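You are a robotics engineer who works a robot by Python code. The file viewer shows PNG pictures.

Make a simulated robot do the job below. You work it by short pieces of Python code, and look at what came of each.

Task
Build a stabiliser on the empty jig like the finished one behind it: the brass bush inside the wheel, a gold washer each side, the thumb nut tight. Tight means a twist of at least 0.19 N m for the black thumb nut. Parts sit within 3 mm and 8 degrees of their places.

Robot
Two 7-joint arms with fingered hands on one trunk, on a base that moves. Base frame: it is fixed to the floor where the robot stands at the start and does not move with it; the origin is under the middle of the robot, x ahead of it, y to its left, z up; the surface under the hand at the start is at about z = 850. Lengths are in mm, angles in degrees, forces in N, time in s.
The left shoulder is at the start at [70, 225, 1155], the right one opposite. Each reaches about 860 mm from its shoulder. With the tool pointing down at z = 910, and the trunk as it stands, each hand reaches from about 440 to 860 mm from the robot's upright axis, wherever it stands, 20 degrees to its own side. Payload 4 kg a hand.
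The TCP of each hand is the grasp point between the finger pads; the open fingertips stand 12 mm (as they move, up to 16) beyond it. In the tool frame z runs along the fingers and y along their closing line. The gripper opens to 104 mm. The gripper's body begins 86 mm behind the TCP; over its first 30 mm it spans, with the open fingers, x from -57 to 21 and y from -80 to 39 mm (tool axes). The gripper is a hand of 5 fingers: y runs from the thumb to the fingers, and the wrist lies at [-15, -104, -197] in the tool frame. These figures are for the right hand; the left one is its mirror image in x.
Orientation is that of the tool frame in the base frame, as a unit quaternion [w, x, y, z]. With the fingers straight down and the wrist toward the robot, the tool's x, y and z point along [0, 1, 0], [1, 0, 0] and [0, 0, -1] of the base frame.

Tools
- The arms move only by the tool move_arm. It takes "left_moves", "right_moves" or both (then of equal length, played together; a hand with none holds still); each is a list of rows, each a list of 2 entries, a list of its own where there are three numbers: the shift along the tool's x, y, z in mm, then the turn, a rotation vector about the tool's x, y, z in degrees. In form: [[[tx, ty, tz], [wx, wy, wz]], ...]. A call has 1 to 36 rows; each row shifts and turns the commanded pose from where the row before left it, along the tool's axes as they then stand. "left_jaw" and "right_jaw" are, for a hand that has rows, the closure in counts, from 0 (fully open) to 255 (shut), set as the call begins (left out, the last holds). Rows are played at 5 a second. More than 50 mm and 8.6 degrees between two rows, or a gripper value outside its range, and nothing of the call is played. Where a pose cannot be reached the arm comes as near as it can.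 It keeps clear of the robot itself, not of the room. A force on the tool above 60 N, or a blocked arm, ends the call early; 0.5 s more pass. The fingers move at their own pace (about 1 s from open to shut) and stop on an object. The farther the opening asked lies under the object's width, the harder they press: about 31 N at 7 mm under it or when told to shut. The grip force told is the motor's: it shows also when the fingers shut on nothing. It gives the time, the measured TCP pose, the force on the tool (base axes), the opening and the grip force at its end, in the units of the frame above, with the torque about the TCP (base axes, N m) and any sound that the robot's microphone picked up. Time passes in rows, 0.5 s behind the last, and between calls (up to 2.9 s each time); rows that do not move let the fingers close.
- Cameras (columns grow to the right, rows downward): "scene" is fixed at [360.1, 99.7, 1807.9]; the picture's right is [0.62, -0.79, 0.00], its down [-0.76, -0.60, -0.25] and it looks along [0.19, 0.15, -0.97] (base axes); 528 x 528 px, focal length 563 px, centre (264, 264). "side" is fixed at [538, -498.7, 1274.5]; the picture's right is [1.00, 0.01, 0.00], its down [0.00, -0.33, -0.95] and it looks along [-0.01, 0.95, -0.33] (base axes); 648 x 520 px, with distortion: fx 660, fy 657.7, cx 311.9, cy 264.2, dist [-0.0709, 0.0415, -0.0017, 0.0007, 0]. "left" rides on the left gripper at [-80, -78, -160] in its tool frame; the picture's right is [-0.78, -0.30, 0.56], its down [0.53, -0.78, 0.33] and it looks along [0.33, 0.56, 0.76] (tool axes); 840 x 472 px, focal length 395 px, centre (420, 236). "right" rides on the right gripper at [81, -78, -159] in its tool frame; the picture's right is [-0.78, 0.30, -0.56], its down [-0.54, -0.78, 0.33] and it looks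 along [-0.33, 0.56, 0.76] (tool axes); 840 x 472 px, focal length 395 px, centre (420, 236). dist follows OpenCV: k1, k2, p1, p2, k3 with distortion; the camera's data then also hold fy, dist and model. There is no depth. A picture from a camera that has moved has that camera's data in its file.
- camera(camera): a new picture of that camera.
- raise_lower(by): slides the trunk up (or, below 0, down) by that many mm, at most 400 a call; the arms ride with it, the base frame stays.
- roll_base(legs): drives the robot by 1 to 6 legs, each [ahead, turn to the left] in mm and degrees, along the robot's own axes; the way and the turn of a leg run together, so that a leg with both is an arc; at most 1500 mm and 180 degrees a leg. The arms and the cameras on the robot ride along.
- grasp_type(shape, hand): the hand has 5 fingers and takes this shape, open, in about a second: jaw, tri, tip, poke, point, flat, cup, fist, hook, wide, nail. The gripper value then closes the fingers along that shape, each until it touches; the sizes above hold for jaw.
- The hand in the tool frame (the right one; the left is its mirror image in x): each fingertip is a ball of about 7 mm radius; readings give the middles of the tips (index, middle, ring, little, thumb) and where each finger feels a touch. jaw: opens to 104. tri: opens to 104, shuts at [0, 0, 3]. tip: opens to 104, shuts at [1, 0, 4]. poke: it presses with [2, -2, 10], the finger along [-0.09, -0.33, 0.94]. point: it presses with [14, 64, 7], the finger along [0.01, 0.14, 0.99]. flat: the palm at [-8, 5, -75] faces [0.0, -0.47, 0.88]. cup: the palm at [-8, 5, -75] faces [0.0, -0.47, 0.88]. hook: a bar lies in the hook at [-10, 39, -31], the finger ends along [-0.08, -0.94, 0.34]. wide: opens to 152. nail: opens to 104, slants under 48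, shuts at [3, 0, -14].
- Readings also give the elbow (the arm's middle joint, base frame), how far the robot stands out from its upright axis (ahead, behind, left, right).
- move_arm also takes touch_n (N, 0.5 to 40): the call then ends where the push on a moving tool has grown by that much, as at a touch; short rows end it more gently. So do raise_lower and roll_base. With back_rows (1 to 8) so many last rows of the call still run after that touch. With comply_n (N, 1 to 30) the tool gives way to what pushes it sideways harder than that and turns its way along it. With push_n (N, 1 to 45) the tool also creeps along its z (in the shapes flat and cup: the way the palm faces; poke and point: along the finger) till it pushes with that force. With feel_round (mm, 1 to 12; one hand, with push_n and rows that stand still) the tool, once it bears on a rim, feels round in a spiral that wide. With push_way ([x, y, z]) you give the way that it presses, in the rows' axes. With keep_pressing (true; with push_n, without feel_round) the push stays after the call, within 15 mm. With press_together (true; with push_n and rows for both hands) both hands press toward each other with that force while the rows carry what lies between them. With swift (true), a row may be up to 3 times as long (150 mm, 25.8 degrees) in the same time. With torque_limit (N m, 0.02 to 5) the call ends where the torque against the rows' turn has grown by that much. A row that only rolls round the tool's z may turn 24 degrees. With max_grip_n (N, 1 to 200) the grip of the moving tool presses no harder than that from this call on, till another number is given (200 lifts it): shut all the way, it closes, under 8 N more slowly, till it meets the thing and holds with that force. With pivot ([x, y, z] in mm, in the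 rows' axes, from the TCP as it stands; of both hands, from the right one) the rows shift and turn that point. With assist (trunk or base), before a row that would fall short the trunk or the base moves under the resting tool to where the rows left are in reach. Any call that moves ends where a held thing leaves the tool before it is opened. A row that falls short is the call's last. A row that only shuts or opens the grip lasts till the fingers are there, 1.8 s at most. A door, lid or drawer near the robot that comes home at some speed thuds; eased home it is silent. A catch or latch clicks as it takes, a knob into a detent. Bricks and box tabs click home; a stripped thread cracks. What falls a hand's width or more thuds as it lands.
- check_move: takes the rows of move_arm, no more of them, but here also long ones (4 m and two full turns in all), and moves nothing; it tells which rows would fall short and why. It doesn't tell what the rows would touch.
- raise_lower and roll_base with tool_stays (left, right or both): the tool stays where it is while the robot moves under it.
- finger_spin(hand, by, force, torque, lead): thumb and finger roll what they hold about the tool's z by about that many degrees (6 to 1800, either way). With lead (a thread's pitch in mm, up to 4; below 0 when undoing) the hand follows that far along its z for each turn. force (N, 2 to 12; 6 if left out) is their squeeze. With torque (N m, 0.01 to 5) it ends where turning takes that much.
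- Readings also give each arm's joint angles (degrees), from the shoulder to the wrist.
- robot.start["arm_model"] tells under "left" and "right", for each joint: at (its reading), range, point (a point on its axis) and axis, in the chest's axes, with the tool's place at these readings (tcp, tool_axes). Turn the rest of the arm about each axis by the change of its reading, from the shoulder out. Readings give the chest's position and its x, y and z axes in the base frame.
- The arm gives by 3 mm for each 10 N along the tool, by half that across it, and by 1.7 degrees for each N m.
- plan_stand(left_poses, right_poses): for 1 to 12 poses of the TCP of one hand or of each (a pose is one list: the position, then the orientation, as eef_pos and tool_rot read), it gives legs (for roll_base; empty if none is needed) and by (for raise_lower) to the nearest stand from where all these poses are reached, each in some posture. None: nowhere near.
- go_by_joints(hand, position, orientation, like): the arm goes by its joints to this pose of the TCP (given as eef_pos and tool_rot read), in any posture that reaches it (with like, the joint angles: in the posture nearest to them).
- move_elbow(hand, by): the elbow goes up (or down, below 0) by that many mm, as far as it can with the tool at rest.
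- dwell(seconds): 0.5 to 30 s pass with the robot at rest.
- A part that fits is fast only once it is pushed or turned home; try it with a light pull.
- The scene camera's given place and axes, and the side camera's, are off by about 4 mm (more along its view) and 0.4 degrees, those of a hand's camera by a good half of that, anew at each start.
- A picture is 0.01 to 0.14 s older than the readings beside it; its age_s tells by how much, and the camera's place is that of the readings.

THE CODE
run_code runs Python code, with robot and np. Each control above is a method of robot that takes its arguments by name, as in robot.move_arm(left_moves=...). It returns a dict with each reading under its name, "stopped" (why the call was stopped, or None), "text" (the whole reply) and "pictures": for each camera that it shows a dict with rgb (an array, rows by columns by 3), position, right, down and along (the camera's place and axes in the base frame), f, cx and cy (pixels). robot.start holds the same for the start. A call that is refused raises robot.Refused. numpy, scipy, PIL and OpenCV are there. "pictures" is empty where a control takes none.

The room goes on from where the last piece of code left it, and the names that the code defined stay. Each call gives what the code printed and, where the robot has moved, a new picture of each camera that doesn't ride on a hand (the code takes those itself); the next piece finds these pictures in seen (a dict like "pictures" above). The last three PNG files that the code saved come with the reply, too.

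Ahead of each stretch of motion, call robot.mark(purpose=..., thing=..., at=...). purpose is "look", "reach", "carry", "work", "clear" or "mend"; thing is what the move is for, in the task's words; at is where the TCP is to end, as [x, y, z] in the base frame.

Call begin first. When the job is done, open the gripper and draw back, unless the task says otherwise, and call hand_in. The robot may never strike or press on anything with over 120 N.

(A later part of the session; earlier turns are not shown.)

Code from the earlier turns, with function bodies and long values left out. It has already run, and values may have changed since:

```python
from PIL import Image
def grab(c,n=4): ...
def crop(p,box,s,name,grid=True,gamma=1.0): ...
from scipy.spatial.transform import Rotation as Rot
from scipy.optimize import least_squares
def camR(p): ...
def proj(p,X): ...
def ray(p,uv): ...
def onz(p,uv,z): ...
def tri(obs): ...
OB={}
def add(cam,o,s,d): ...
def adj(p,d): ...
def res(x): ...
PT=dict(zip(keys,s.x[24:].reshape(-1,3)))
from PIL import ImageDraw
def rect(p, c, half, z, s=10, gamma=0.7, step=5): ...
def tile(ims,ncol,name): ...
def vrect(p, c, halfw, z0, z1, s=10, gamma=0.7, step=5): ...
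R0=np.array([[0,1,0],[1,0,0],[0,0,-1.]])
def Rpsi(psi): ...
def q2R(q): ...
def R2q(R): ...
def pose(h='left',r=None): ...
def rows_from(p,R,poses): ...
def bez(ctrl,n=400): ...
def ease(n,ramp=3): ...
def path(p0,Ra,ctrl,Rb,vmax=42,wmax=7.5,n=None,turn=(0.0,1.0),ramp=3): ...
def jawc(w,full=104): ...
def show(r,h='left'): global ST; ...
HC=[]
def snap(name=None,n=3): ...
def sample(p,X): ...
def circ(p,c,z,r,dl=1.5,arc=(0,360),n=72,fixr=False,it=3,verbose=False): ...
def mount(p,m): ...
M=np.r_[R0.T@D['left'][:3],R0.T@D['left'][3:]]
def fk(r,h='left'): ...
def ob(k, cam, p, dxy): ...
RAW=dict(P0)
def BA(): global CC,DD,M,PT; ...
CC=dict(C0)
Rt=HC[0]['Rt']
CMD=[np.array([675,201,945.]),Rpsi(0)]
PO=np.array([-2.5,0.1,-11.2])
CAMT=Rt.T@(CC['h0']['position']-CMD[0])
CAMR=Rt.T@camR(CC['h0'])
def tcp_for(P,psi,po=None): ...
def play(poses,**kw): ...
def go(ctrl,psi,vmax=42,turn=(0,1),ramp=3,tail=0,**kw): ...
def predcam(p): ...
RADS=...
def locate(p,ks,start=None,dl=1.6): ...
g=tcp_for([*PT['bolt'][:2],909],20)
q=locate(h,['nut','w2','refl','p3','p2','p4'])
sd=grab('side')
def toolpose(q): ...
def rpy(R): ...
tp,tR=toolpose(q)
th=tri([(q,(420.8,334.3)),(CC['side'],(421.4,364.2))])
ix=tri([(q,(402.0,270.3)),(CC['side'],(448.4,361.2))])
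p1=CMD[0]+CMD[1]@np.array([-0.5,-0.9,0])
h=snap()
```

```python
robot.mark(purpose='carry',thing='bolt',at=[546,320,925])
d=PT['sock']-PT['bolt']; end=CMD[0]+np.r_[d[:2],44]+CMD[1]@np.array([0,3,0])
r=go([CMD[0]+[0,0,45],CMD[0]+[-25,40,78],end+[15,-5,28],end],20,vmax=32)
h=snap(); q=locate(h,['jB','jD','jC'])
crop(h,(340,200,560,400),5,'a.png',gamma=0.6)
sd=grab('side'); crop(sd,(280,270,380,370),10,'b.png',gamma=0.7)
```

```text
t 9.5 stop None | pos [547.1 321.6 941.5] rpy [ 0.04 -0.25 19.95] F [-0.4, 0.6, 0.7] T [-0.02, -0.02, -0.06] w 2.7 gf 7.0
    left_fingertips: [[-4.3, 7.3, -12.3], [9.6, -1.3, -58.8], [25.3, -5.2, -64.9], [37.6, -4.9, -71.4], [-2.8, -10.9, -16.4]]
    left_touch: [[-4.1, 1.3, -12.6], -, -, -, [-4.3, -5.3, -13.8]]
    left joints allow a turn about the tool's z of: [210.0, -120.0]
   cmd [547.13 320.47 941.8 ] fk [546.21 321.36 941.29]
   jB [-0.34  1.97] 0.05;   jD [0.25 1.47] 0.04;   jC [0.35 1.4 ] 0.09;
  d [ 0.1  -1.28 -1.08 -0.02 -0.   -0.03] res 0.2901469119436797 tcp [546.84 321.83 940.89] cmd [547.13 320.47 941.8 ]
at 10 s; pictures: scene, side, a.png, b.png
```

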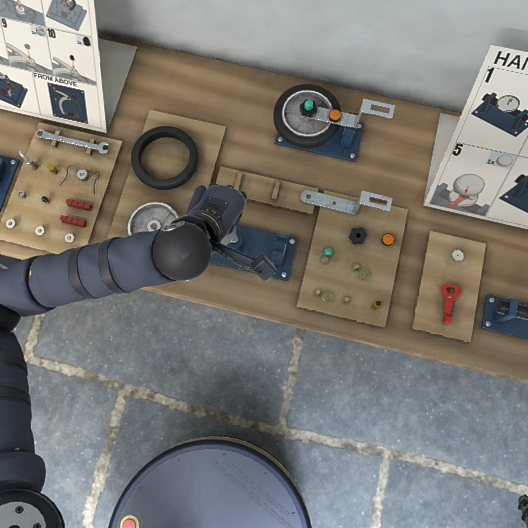

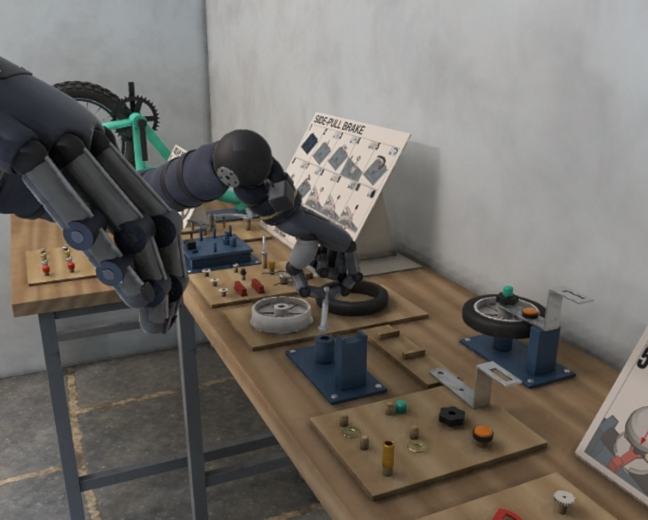

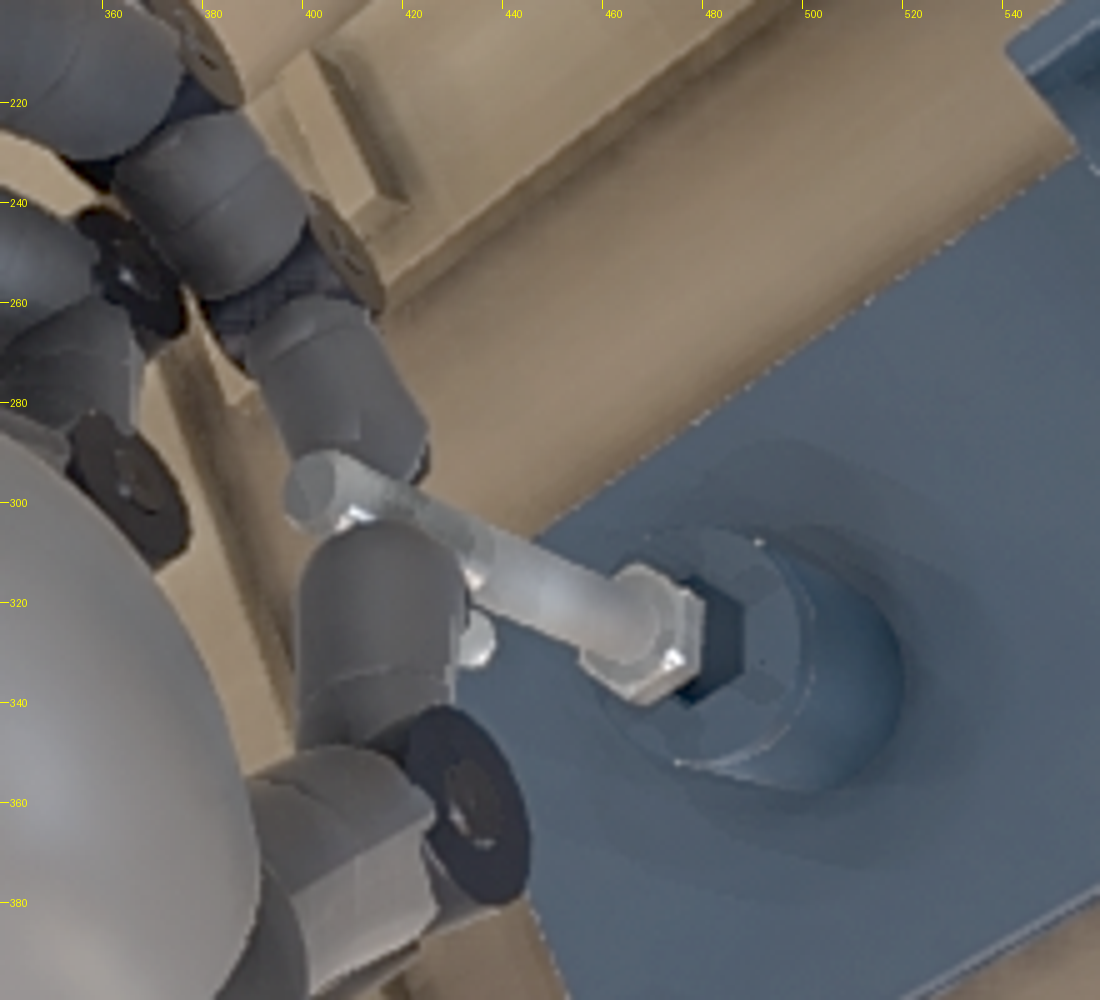

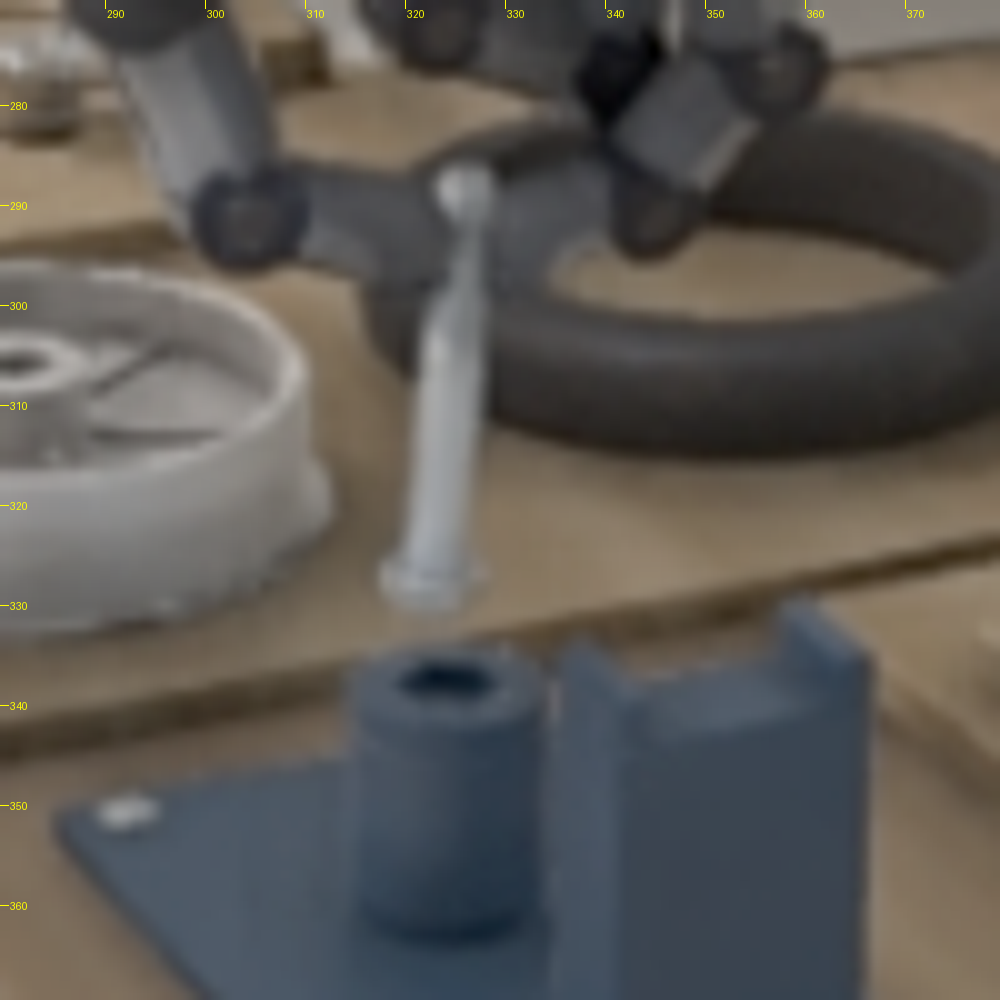

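```python
def overlay(p,box,s,curves,gamma=0.7):
    a=(255*(p['rgb']/255.)**gamma).astype(np.uint8)
    im=Image.fromarray(a).crop(box); im=im.resize((im.width*s,im.height*s),Image.BICUBIC); d=ImageDraw.Draw(im)
    for X,col in curves:
        uv=(np.atleast_2d(proj(p,X))-box[:2])*s
        if len(uv)>1: d.line([tuple(v) for v in uv],fill=col,width=1)
        else: d.ellipse([uv[0,0]-2,uv[0,1]-2,uv[0,0]+2,uv[0,1]+2],outline=col)
    return im
def ring(c,r,R=np.eye(3),n=48,a0=0):
    t=np.radians(a0)+np.linspace(0,2*np.pi,n+1); return np.array(c)+np.stack([r*np.cos(t),r*np.sin(t),0*t],1)@R.T
def Rto(ax):
    ax=np.array(ax)/np.linalg.norm(ax); v=np.cross([0,0,1],ax); s=np.linalg.norm(v)
    return Rot.from_rotvec(v/max(s,1e-9)*np.arctan2(s,ax[2])).as_matrix()
def withimg(c,p): q=dict(c); q['rgb']=p['rgb']; return q
RAW['h3']=h
for k,uv in q['obs'].items(): OB[k]['h3']=uv
c,rr,e=circ(q,PT['sock'],885.5,13.9,1.0,arc=(150,370)); print(c,rr,e)
SS=withimg(CC['side'],sd)
top=tri([(q,(402.4,298)),(SS,(326.5,287.2))]); hd=tri([(q,(466.6,325.4)),(SS,(323.2,326.7))])
ax=(top-hd); print(top,hd,np.linalg.norm(ax),np.degrees(ax/np.linalg.norm(ax)))
Rb=Rto(ax)
cur=[(ring(top,3.2,Rb),'red'),(ring(hd,7.5,Rb,6,-5.4),'red'),(ring(hd-Rb[:,2]*4,7.5,Rb,6,-5.4),'orange'),(ring(hd,4,Rb),'red'),(ring(PT['sock'],8,n=6,a0=-5.4),'lime'),(ring(PT['sock'],13.9),'lime')]
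tile([overlay(q,(390,280,520,370),10,cur),overlay(SS,(305,275,345,365),10,cur)],2,'a.png')
Image.open('a.png').crop((0,0,1700,900)).save('a.png')
tile([rect(q,hd,15,hd[2],s=20),rect(q,PT['sock'],15,885.5,s=20)],2,'b.png')
```

```text
[545.53 317.55 885.5 ] 13.706092336539887 0.049549900862233806
[547.68 318.65 959.7 ] [544.01 315.87 903.39] 56.49375662184622 [ 3.72  2.82 57.11]
at 10 s; pictures: a.png, b.png
```

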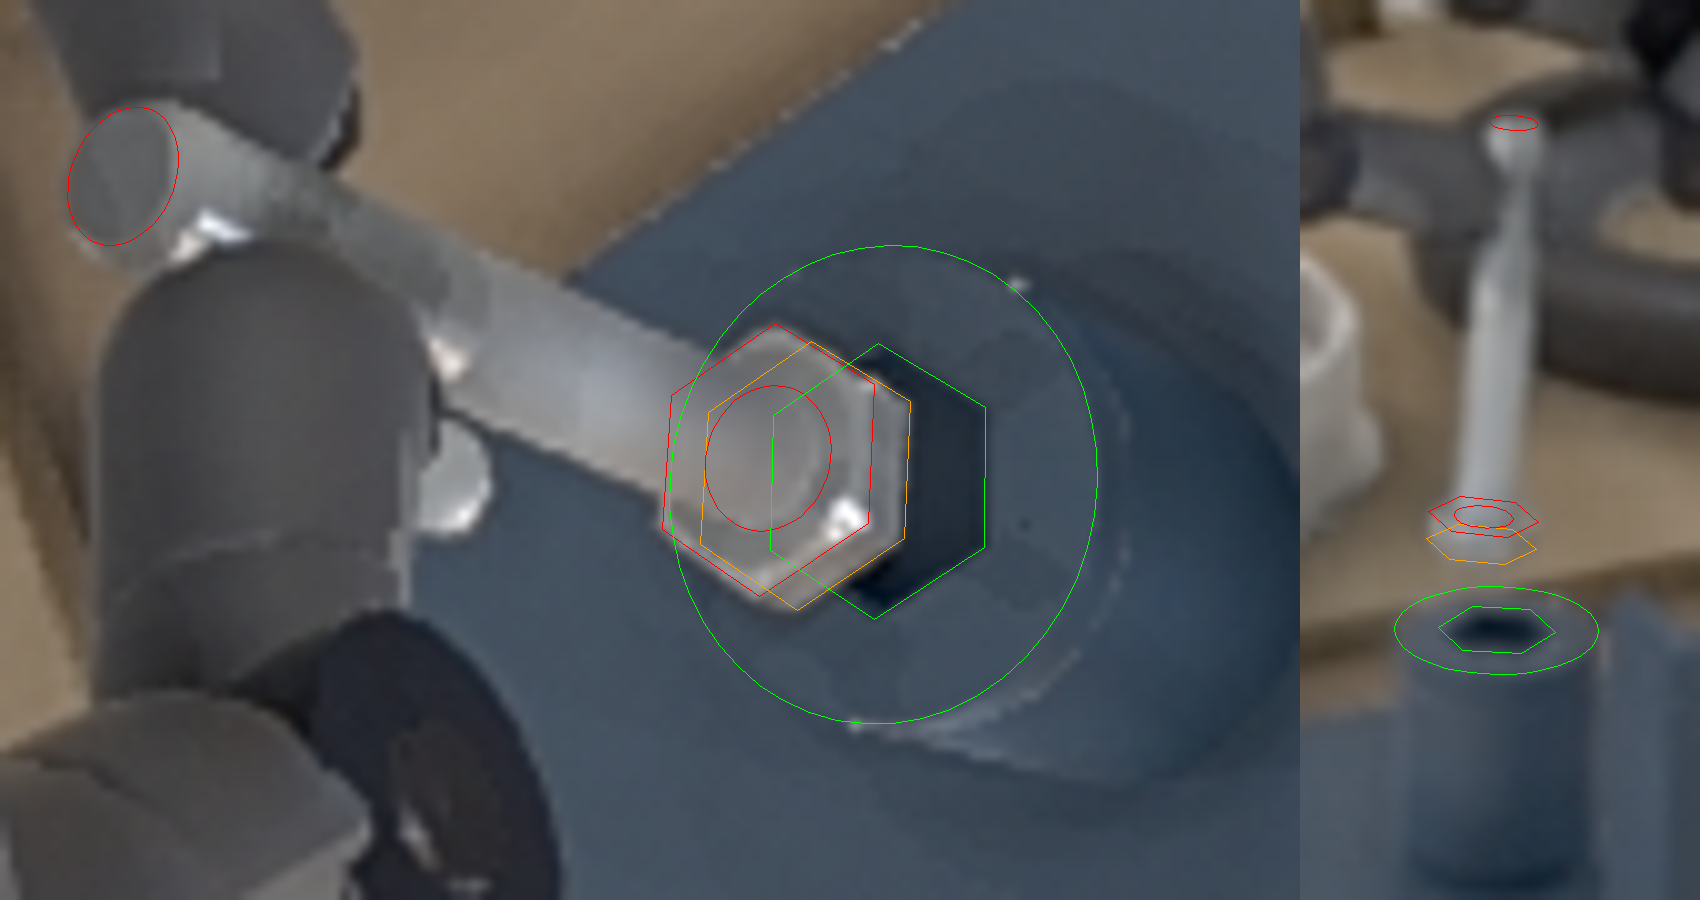

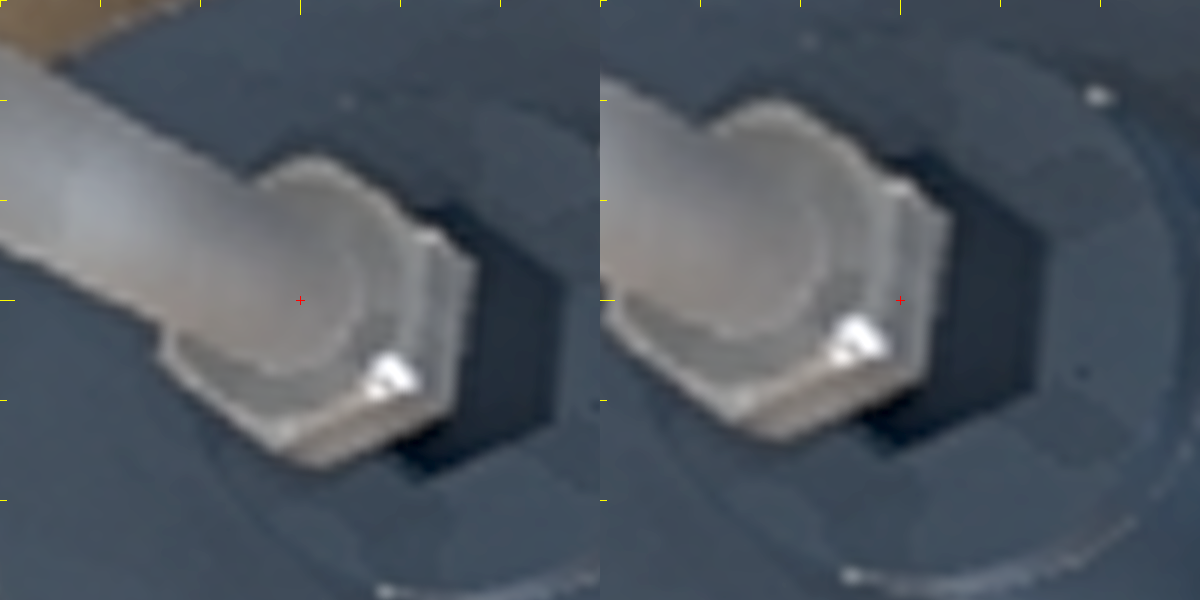

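```python
SOCK=np.array([545.65,317.6,885.5])
bot=hd-5.3*Rb[:,2]
dR=Rot.from_euler('z',1.0,degrees=True).as_matrix()@Rb.T
tgt=SOCK+[0,0,2.5]
newp=tgt+dR@(CMD[0]-bot); newR=dR@CMD[1]
r=go([newp],newR,vmax=5)
h=snap(); q=locate(h,['jB','jD','jC']); tp,tR=toolpose(q); print(tp,rpy(tR),rpy(CMD[1]))
sd=grab('side'); SS=withimg(CC['side'],sd)
hd=tgt+[0,0,5.3]; top=tgt+[0,0,61.8]
cur=[(ring(top,3.2),'red'),(ring(hd,7.4,n=6,a0=-5.4),'red'),(ring(tgt,7.4,n=6,a0=-5.4),'orange'),(ring(hd,4),'red'),(ring(SOCK,8,n=6,a0=-5.4),'lime'),(ring(SOCK,13.7),'lime')]
tile([overlay(q,(390,280,510,370),10,cur),overlay(SS,(305,280,345,370),10,cur)],2,'a.png')
Image.open('a.png').crop((0,0,1600,900)).save('a.png')
```

```text
t 10.3 stop None | pos [546.8 319.4 932.9] rpy [ 1.43 -4.72 21.07] F [-0.5, -0.3, -0.8] T [0.02, 0.01, 0.0] w 2.7 gf 7.5
    left_fingertips: [[-4.3, 7.3, -12.3], [9.6, -1.3, -58.8], [25.3, -5.2, -64.9], [37.6, -4.9, -71.4], [-2.8, -10.9, -16.4]]
    left_touch: [[-4.6, 1.9, -13.1], -, -, -, [-4.6, -5.5, -13.9]]
    left joints allow a turn about the tool's z of: [220.0, -110.0]
   cmd [546.21 320.31 932.01] fk [545.59 320.14 932.45]
   jB [-0.5   0.98] 0.05;   jD [ 0.37 -0.01] 0.05;   jC [0.6 0.1] 0.05;
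  d [ 0.29  0.16 -1.83  0.   -0.01 -0.03] res 0.3333237937997069 tcp [545.97 320.53 931.56] cmd [546.21 320.31 932.01]
[546.27 320.61 931.73] [ 1.33 -4.62 21.  ] [ 1.38 -4.46 20.95]
at 10 s; pictures: scene, side, a.png
```

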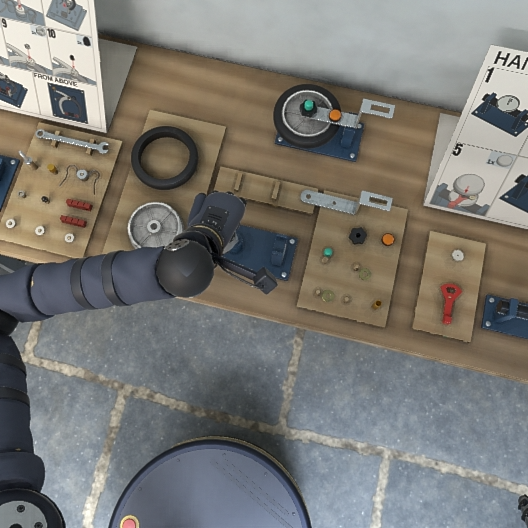

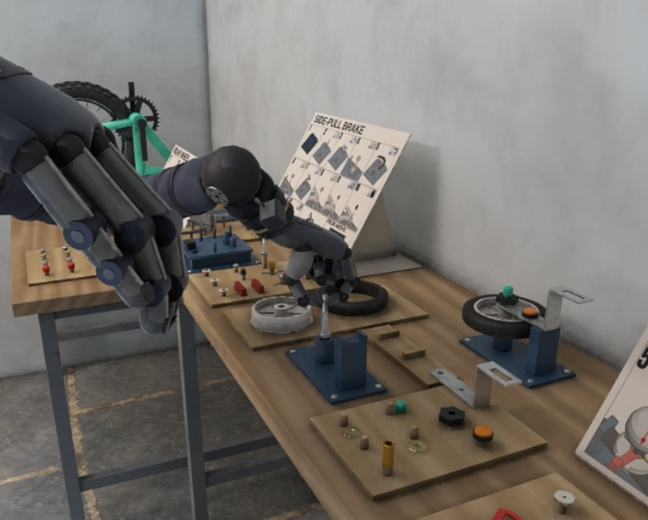

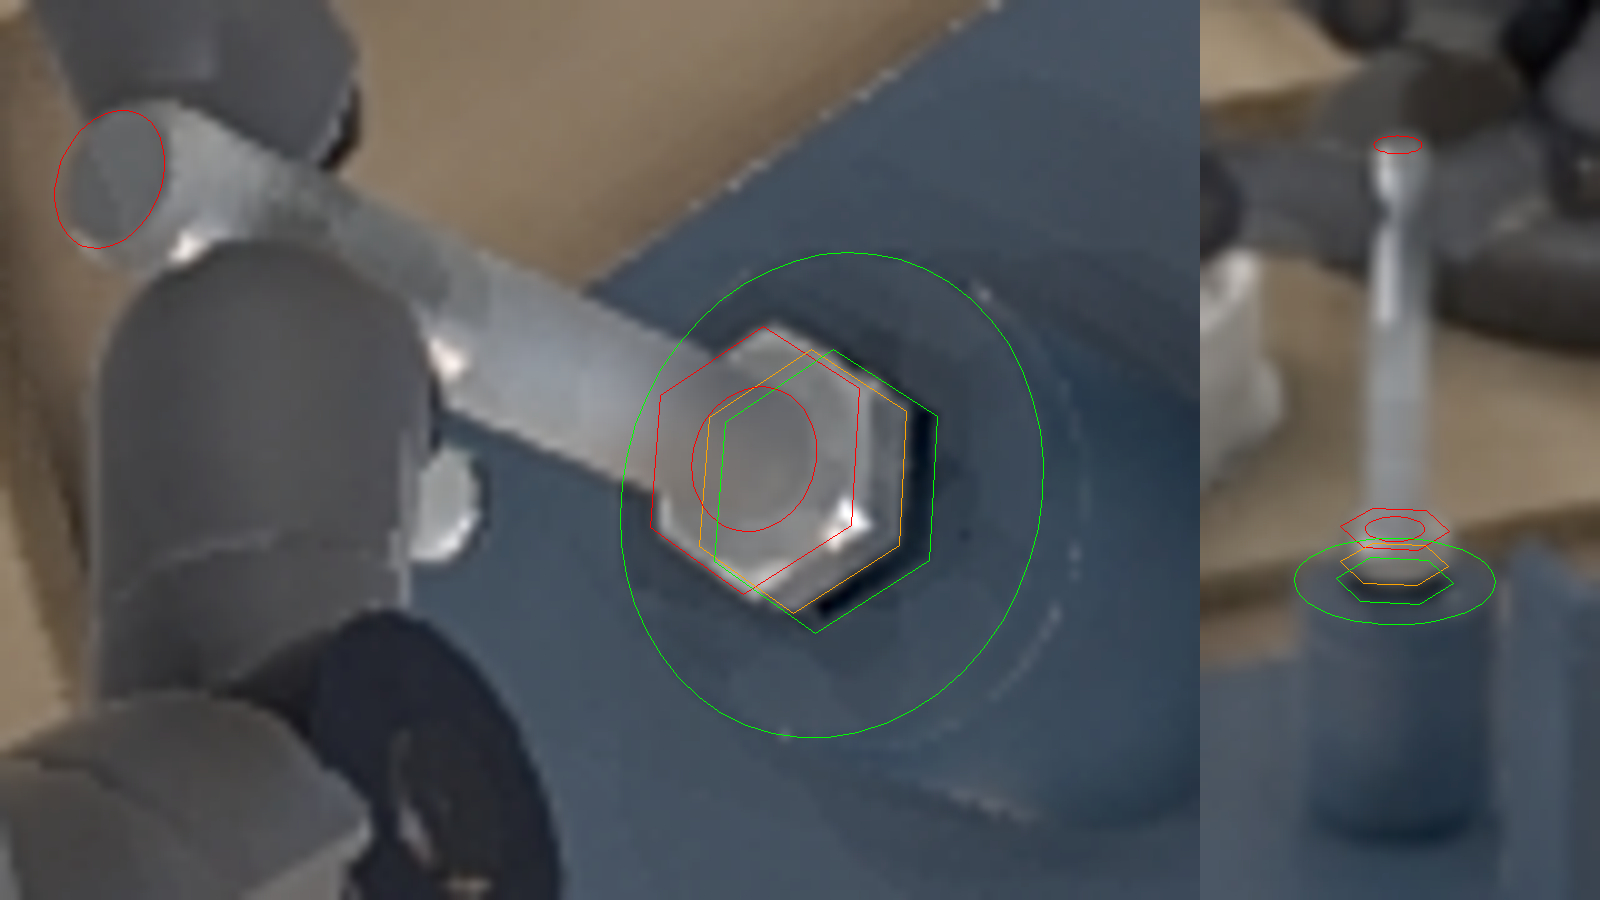

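```python
def resync(r):
    # after a stop the command restarts near the measured pose
    CMD[0]=0.5*(np.array(r['left_eef_pos'])+fk(r)[0]+[0.4,0,0.4])
p0=CMD[0]+[-0.1,0.55,0]
r=play([(p0-[0,0,z],CMD[1]) for z in [0.5,2,3.5,5,6.5,8,9.5,11]],touch_n=2.5)
h=snap(); q=locate(h,['jB','jD','jC']); tp,tR=toolpose(q); print(tp,rpy(tR))
sd=grab('side'); SS=withimg(CC['side'],sd)
tile([overlay(q,(390,280,510,370),10,[]),overlay(SS,(305,280,345,370),10,[])],2,'a.png')
Image.open('a.png').crop((0,0,1600,900)).save('a.png')
```

```text
t 12.4 stop stopped in row 8 (left hand): the force on the tool changed by as much as was asked; the commanded pose now lies on the row's line, as far along as the tool got | pos [545.7 321.7 923.3] rpy [ 1.4  -4.46 20.91] F [-0.7, -0.4, 1.1] T [-0.05, 0.04, -0.02] w 1.9 gf 6.5
    left_fingertips: [[-4.2, 5.5, -13.5], [9.6, -1.3, -58.8], [24.2, -3.4, -65.6], [37.6, -4.9, -71.4], [-4.1, -10.1, -15.1]]
    left_touch: [[-4.2, 2.1, -13.4], -, -, -, [-4.5, -5.7, -14.4]]
    left joints allow a turn about the tool's z of: [220.0, -110.0]
    stopped in row 8 (left hand): the force on the tool changed by as much as was asked; the commanded pose now lies on the row's line, as far along as the tool got
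   cmd [546.11 320.86 921.01] fk [546.09 321.55 924.59]
   jB [-0.22  1.51] 0.05;   jD [0.21 1.25] 0.05;   jC [0.19 1.14] 0.06;
  d [ 0.05 -1.07 -0.57 -0.01 -0.   -0.03] res 0.25668943899199803 tcp [546.41 321.71 923.64] cmd [546.11 320.86 921.01]
[546.46 321.65 923.6 ] [ 1.35 -4.47 20.95]
at 12 s; pictures: scene, side, a.png
```

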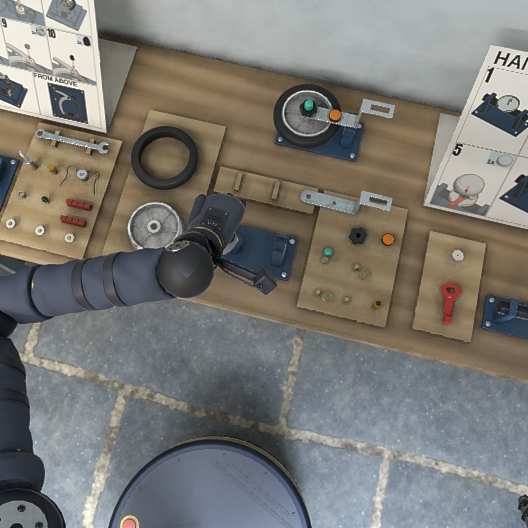

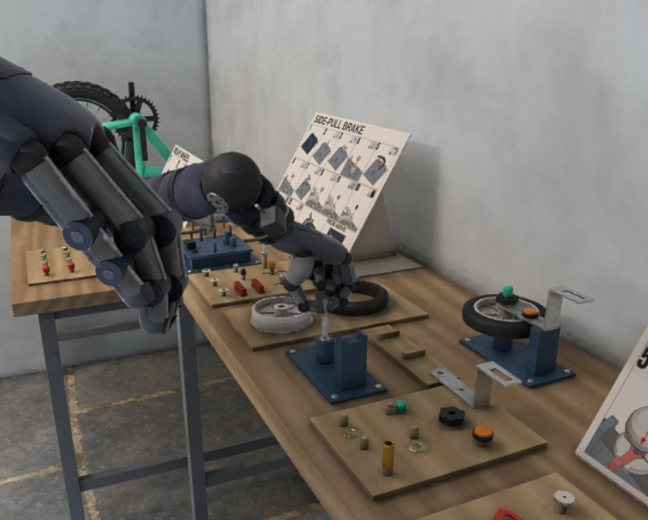

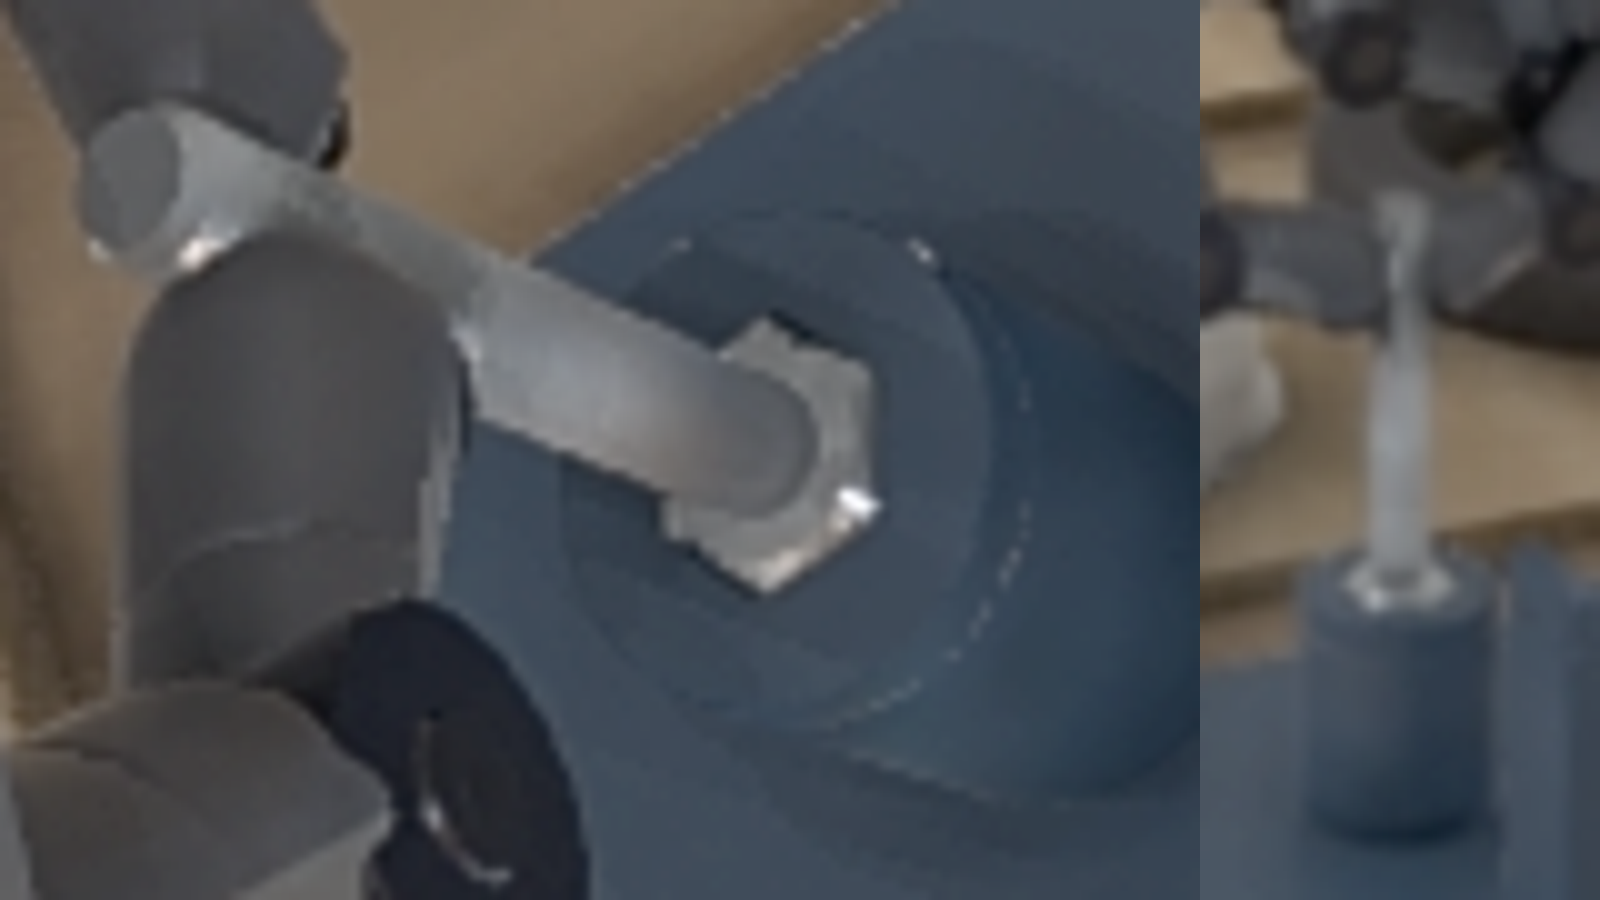

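```python
CMD[0]=np.array([546.11,320.86,923.8])
OB['sock']['h3']=proj(locate(RAW['h3'],['jB','jD','jC']),[545.53,317.55,885.5])
BA(); print(M,PT['sock'],PT['w1'],PT['bush'],PT['hub'])
q1=CC['h1']; tp1,tR1=toolpose(q1)
dip=tri([(q1,(378,292.5)),(CC['side'],(435,348))]); print('middle DIP disc',dip,tR1.T@(dip-tp1))
for nm,c0,uv in (('thumb nail',(659.56,196.38),(423.3,371.5)),('index nail',(693.27,208.66),(447,367.3))):
    d=ray(CC['side'],uv); s=(c0[1]-CC['side']['position'][1])/d[1]; X=CC['side']['position']+s*d; print(nm,X,tR1.T@(X-tp1))
```

```text
jB [-0.34  1.97] 0.05;   jD [0.25 1.47] 0.04;   jC [0.35 1.4 ] 0.09;
  d [ 0.1  -1.28 -1.08 -0.02 -0.   -0.03] res 0.2901469119436797 tcp [554.86 330.4  949.7 ] cmd [546.11 320.86 923.8 ]
[-2.59 -3.46  0.7  -0.18 -0.08 -0.01] [544.82 317.74 885.97] [573.62 134.65 856.54] [607.64  60.93 892.12] [478.72 444.4  879.62]
middle DIP disc [675.77 208.11 925.71] [  2.68   2.29 -27.77]
thumb nail [661.12 196.38 900.28] [ -3.33 -15.37  -2.25]
index nail [691.54 208.66 899.41] [-2.   17.4  -1.49]
at 12 s; pictures: none, as the robot has not moved
```

```python
def sync(q):
    tp,tR=toolpose(q); print('   sync',tp-CMD[0],rpy(tR)); CMD[0]=tp
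q=locate(HC[-1],['jB','jD','jC']); sync(q)
SOCK=PT['sock'].copy()
robot.mark(purpose='clear',thing='bolt',at=list(np.round(CMD[0]+[0,0,30])))
r=play([(CMD[0],CMD[1])],left_jaw=jawc(32))
PW=np.array([-2.3,0.2,-2.0])   # middle between the nail ends, tool frame
g=tcp_for([*PT['w1'][:2],859.0],16,PW)
robot.mark(purpose='reach',thing='first gold washer',at=list(np.round(g)))
p0=CMD[0].copy()
r=go([p0+[0,0,30],p0+[0,-15,48],[570,170,975],g+[0,0,60],g],16,vmax=34,turn=(0.15,0.8))
h=snap(); q=locate(h,['w1','p2','w2','p3']); sync(q)
tp,tR=toolpose(q); print('washer in tool',tR.T@(PT['w1']-tp))
crop(h,(340,200,560,400),5,'a.png',gamma=0.6)
sd=grab('side'); crop(sd,(290,370,410,460),10,'b.png',gamma=0.7)
```

```text
jB [0.16 0.6 ] 0.05;   jD [0.19 0.74] 0.06;   jC [0.07 0.71] 0.06;
  d [-0.21 -0.69  0.19 -0.01  0.   -0.01] res 0.06022757912552379 tcp [545.63 321.81 924.33] cmd [546.11 320.86 923.8 ]
   sync [-0.51  0.83  0.4 ] [ 1.34 -4.43 20.93]
t 13.9 stop None | pos [545.8 321.6 923. ] rpy [ 1.31 -4.53 20.91] F [-0.4, -0.4, -0.4] T [0.0, -0.04, 0.0] w 31.7 gf 0.1
    left_mean force: [0.1, 0.11, 0.37]
    left_fingertips: [[-2.0, 22.3, -14.5], [8.9, -3.1, -47.3], [24.9, -7.3, -56.8], [36.7, -8.6, -63.4], [-2.1, -25.2, -15.5]]
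    left joints allow a turn about the tool's z of: [220.0, -110.0]
   cmd [545.6  321.69 924.2 ] fk [545.66 321.55 923.71]
t 16.9 stop None | pos [572.5 135.3 855.9] rpy [ 0.16 -0.02 15.85] F [-0.9, 0.6, 0.0] T [-0.01, -0.01, 0.0] w 31.7 gf 0.1
    left_fingertips: [[-2.0, 22.3, -14.5], [9.3, -4.1, -48.1], [24.1, -7.1, -55.6], [36.1, -8.3, -62.2], [-2.1, -25.2, -15.5]]
    left joints allow a turn about the tool's z of: [220.0, -110.0]
   cmd [572.8 136.8 857. ] fk [570.65 136.03 856.09]
   w1 [-0.01  0.21] 0.19;   p2 [0.41 0.36] 0.16;   w2 [0.54 0.08] 0.11;   p3 [1.18 0.52] 0.12;
  d [ 0.27  0.37 -1.23  0.01  0.   -0.  ] res 0.509786830924611 tcp [571.9  136.22 855.92] cmd [572.8 136.8 857. ]
   sync [-0.42 -0.03 -0.57] [ 0.27 -0.09 15.74]
washer in tool [-2.38  0.62 -0.13]
at 17 s; pictures: scene, side, a.png, b.png
```

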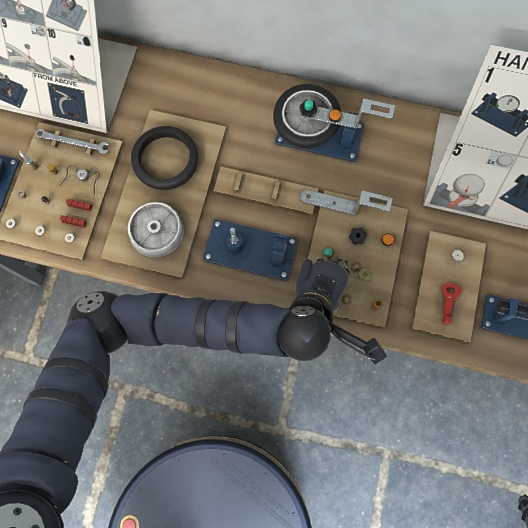

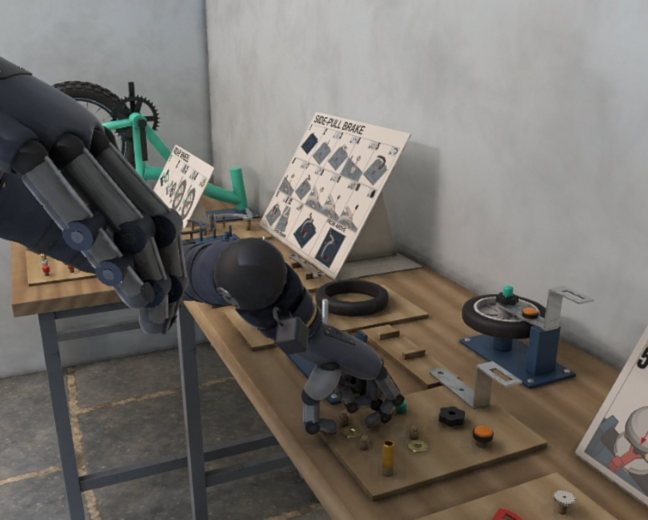

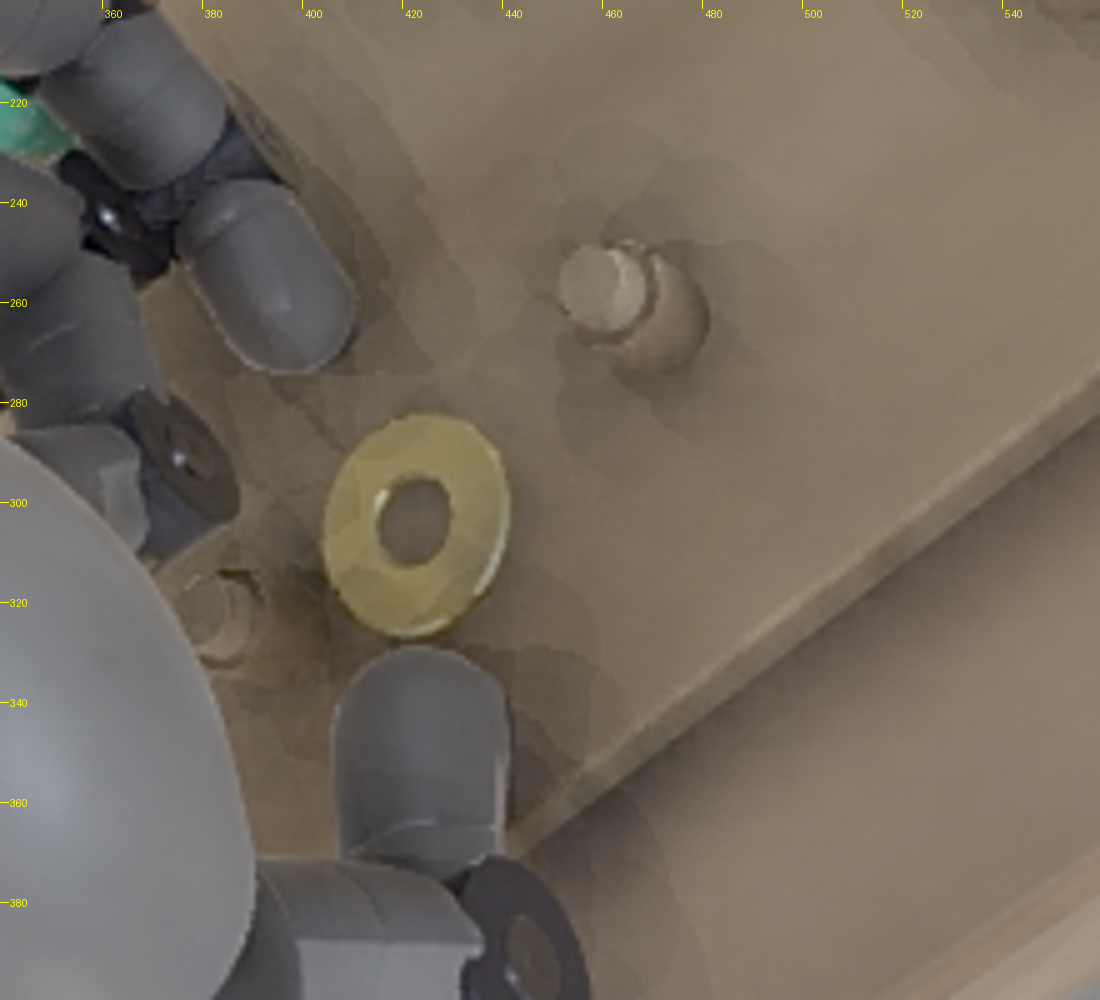

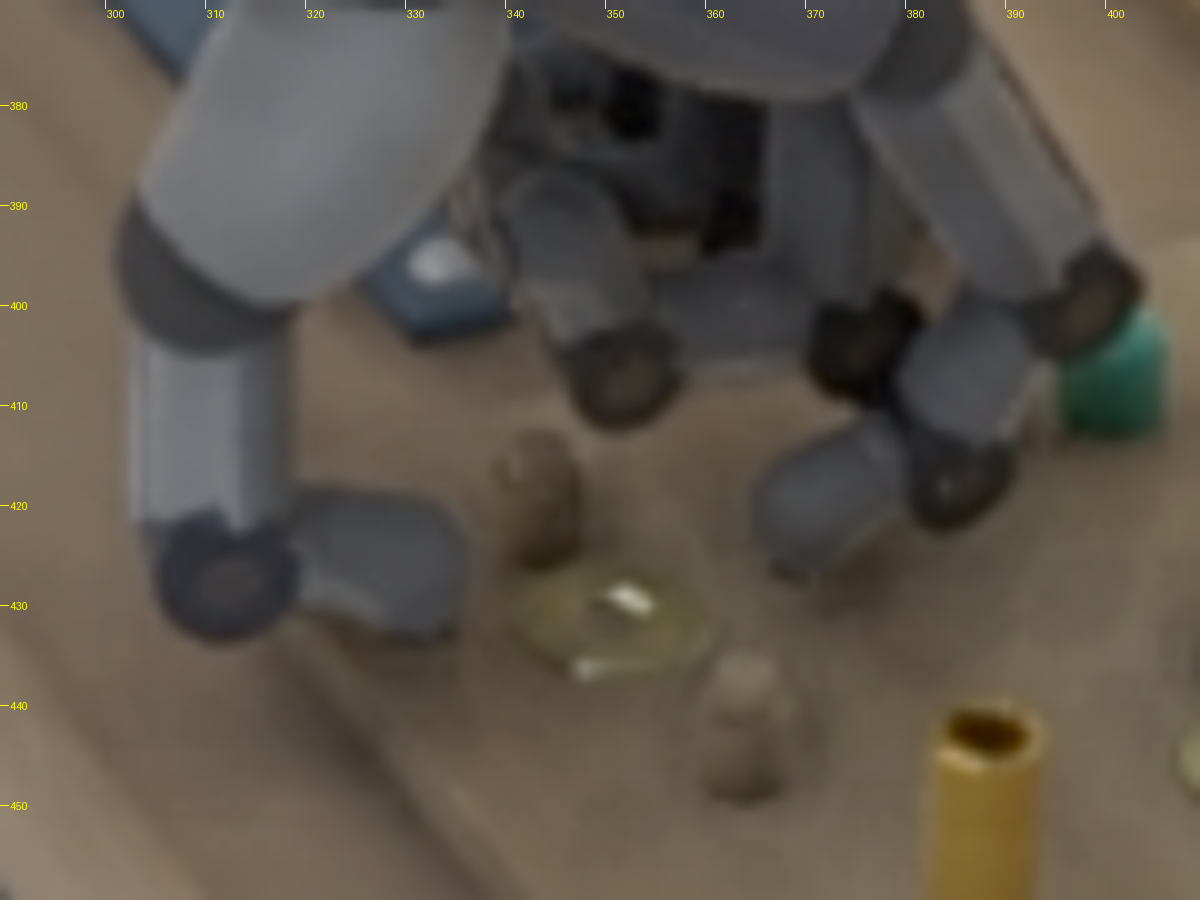

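```python
Z=[[0,0,0],[0,0,0]]
r=show(robot.move_arm(left_moves=[Z]*4,push_n=3))
r=show(robot.move_arm(left_moves=[Z]*5,left_jaw=255,max_grip_n=5,push_n=3))
h=snap(); q=locate(h,['p2','w2','p3']); sync(q)
crop(h,(360,240,480,360),8,'a.png',gamma=0.6)
sd=grab('side'); crop(sd,(290,370,410,460),10,'b.png',gamma=0.7)
```

```text
t 18.0 stop None | pos [572.8 137.2 851.1] rpy [ 0.23 -0.11 15.85] F [0.1, -0.5, 0.5] T [-0.01, -0.03, 0.0] w 31.4 gf 0.1
    left_mean force: [-0.26, -0.07, 0.13]
    left_fingertips: [[-2.0, 22.3, -14.5], [9.3, -4.1, -48.1], [24.1, -7.1, -55.6], [36.1, -8.3, -62.2], [-2.1, -25.2, -15.5]]
    left_touch: [[-5.9, 19.0, -6.1], -, -, -, -]
    left joints allow a turn about the tool's z of: [220.0, -110.0]
t 20.6 stop None | pos [572.5 137.3 851.2] rpy [ 0.07 -0.09 15.85] F [-0.1, -0.3, 3.1] T [-0.02, 0.01, 0.0] w 14.9 gf 4.9
    left_mean force: [-0.24, 0.11, 3.21]
    left_fingertips: [[-3.4, 13.6, -13.2], [7.6, -3.2, -55.4], [24.9, -6.0, -64.5], [36.0, -7.0, -69.1], [-2.6, -16.7, -13.6]]
    left_touch: [[-3.3, 10.4, -6.8], -, -, -, [-4.3, -12.2, -7.4]]
    left joints allow a turn about the tool's z of: [220.0, -110.0]
   p2 [0.69 0.85] 0.07;   w2 [0.84 0.47] 0.11;   p3 [1.63 1.15] 0.07;
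  d [-0.   -0.11 -1.35 -0.01  0.    0.02] res 0.5346847568064277 tcp [572.23 137.14 851.09] cmd [572.38 136.77 856.43]
   sync [ 0.27  0.64 -5.02] [ 0.11 -0.12 15.88]
at 21 s; pictures: scene, side, a.png, b.png
```

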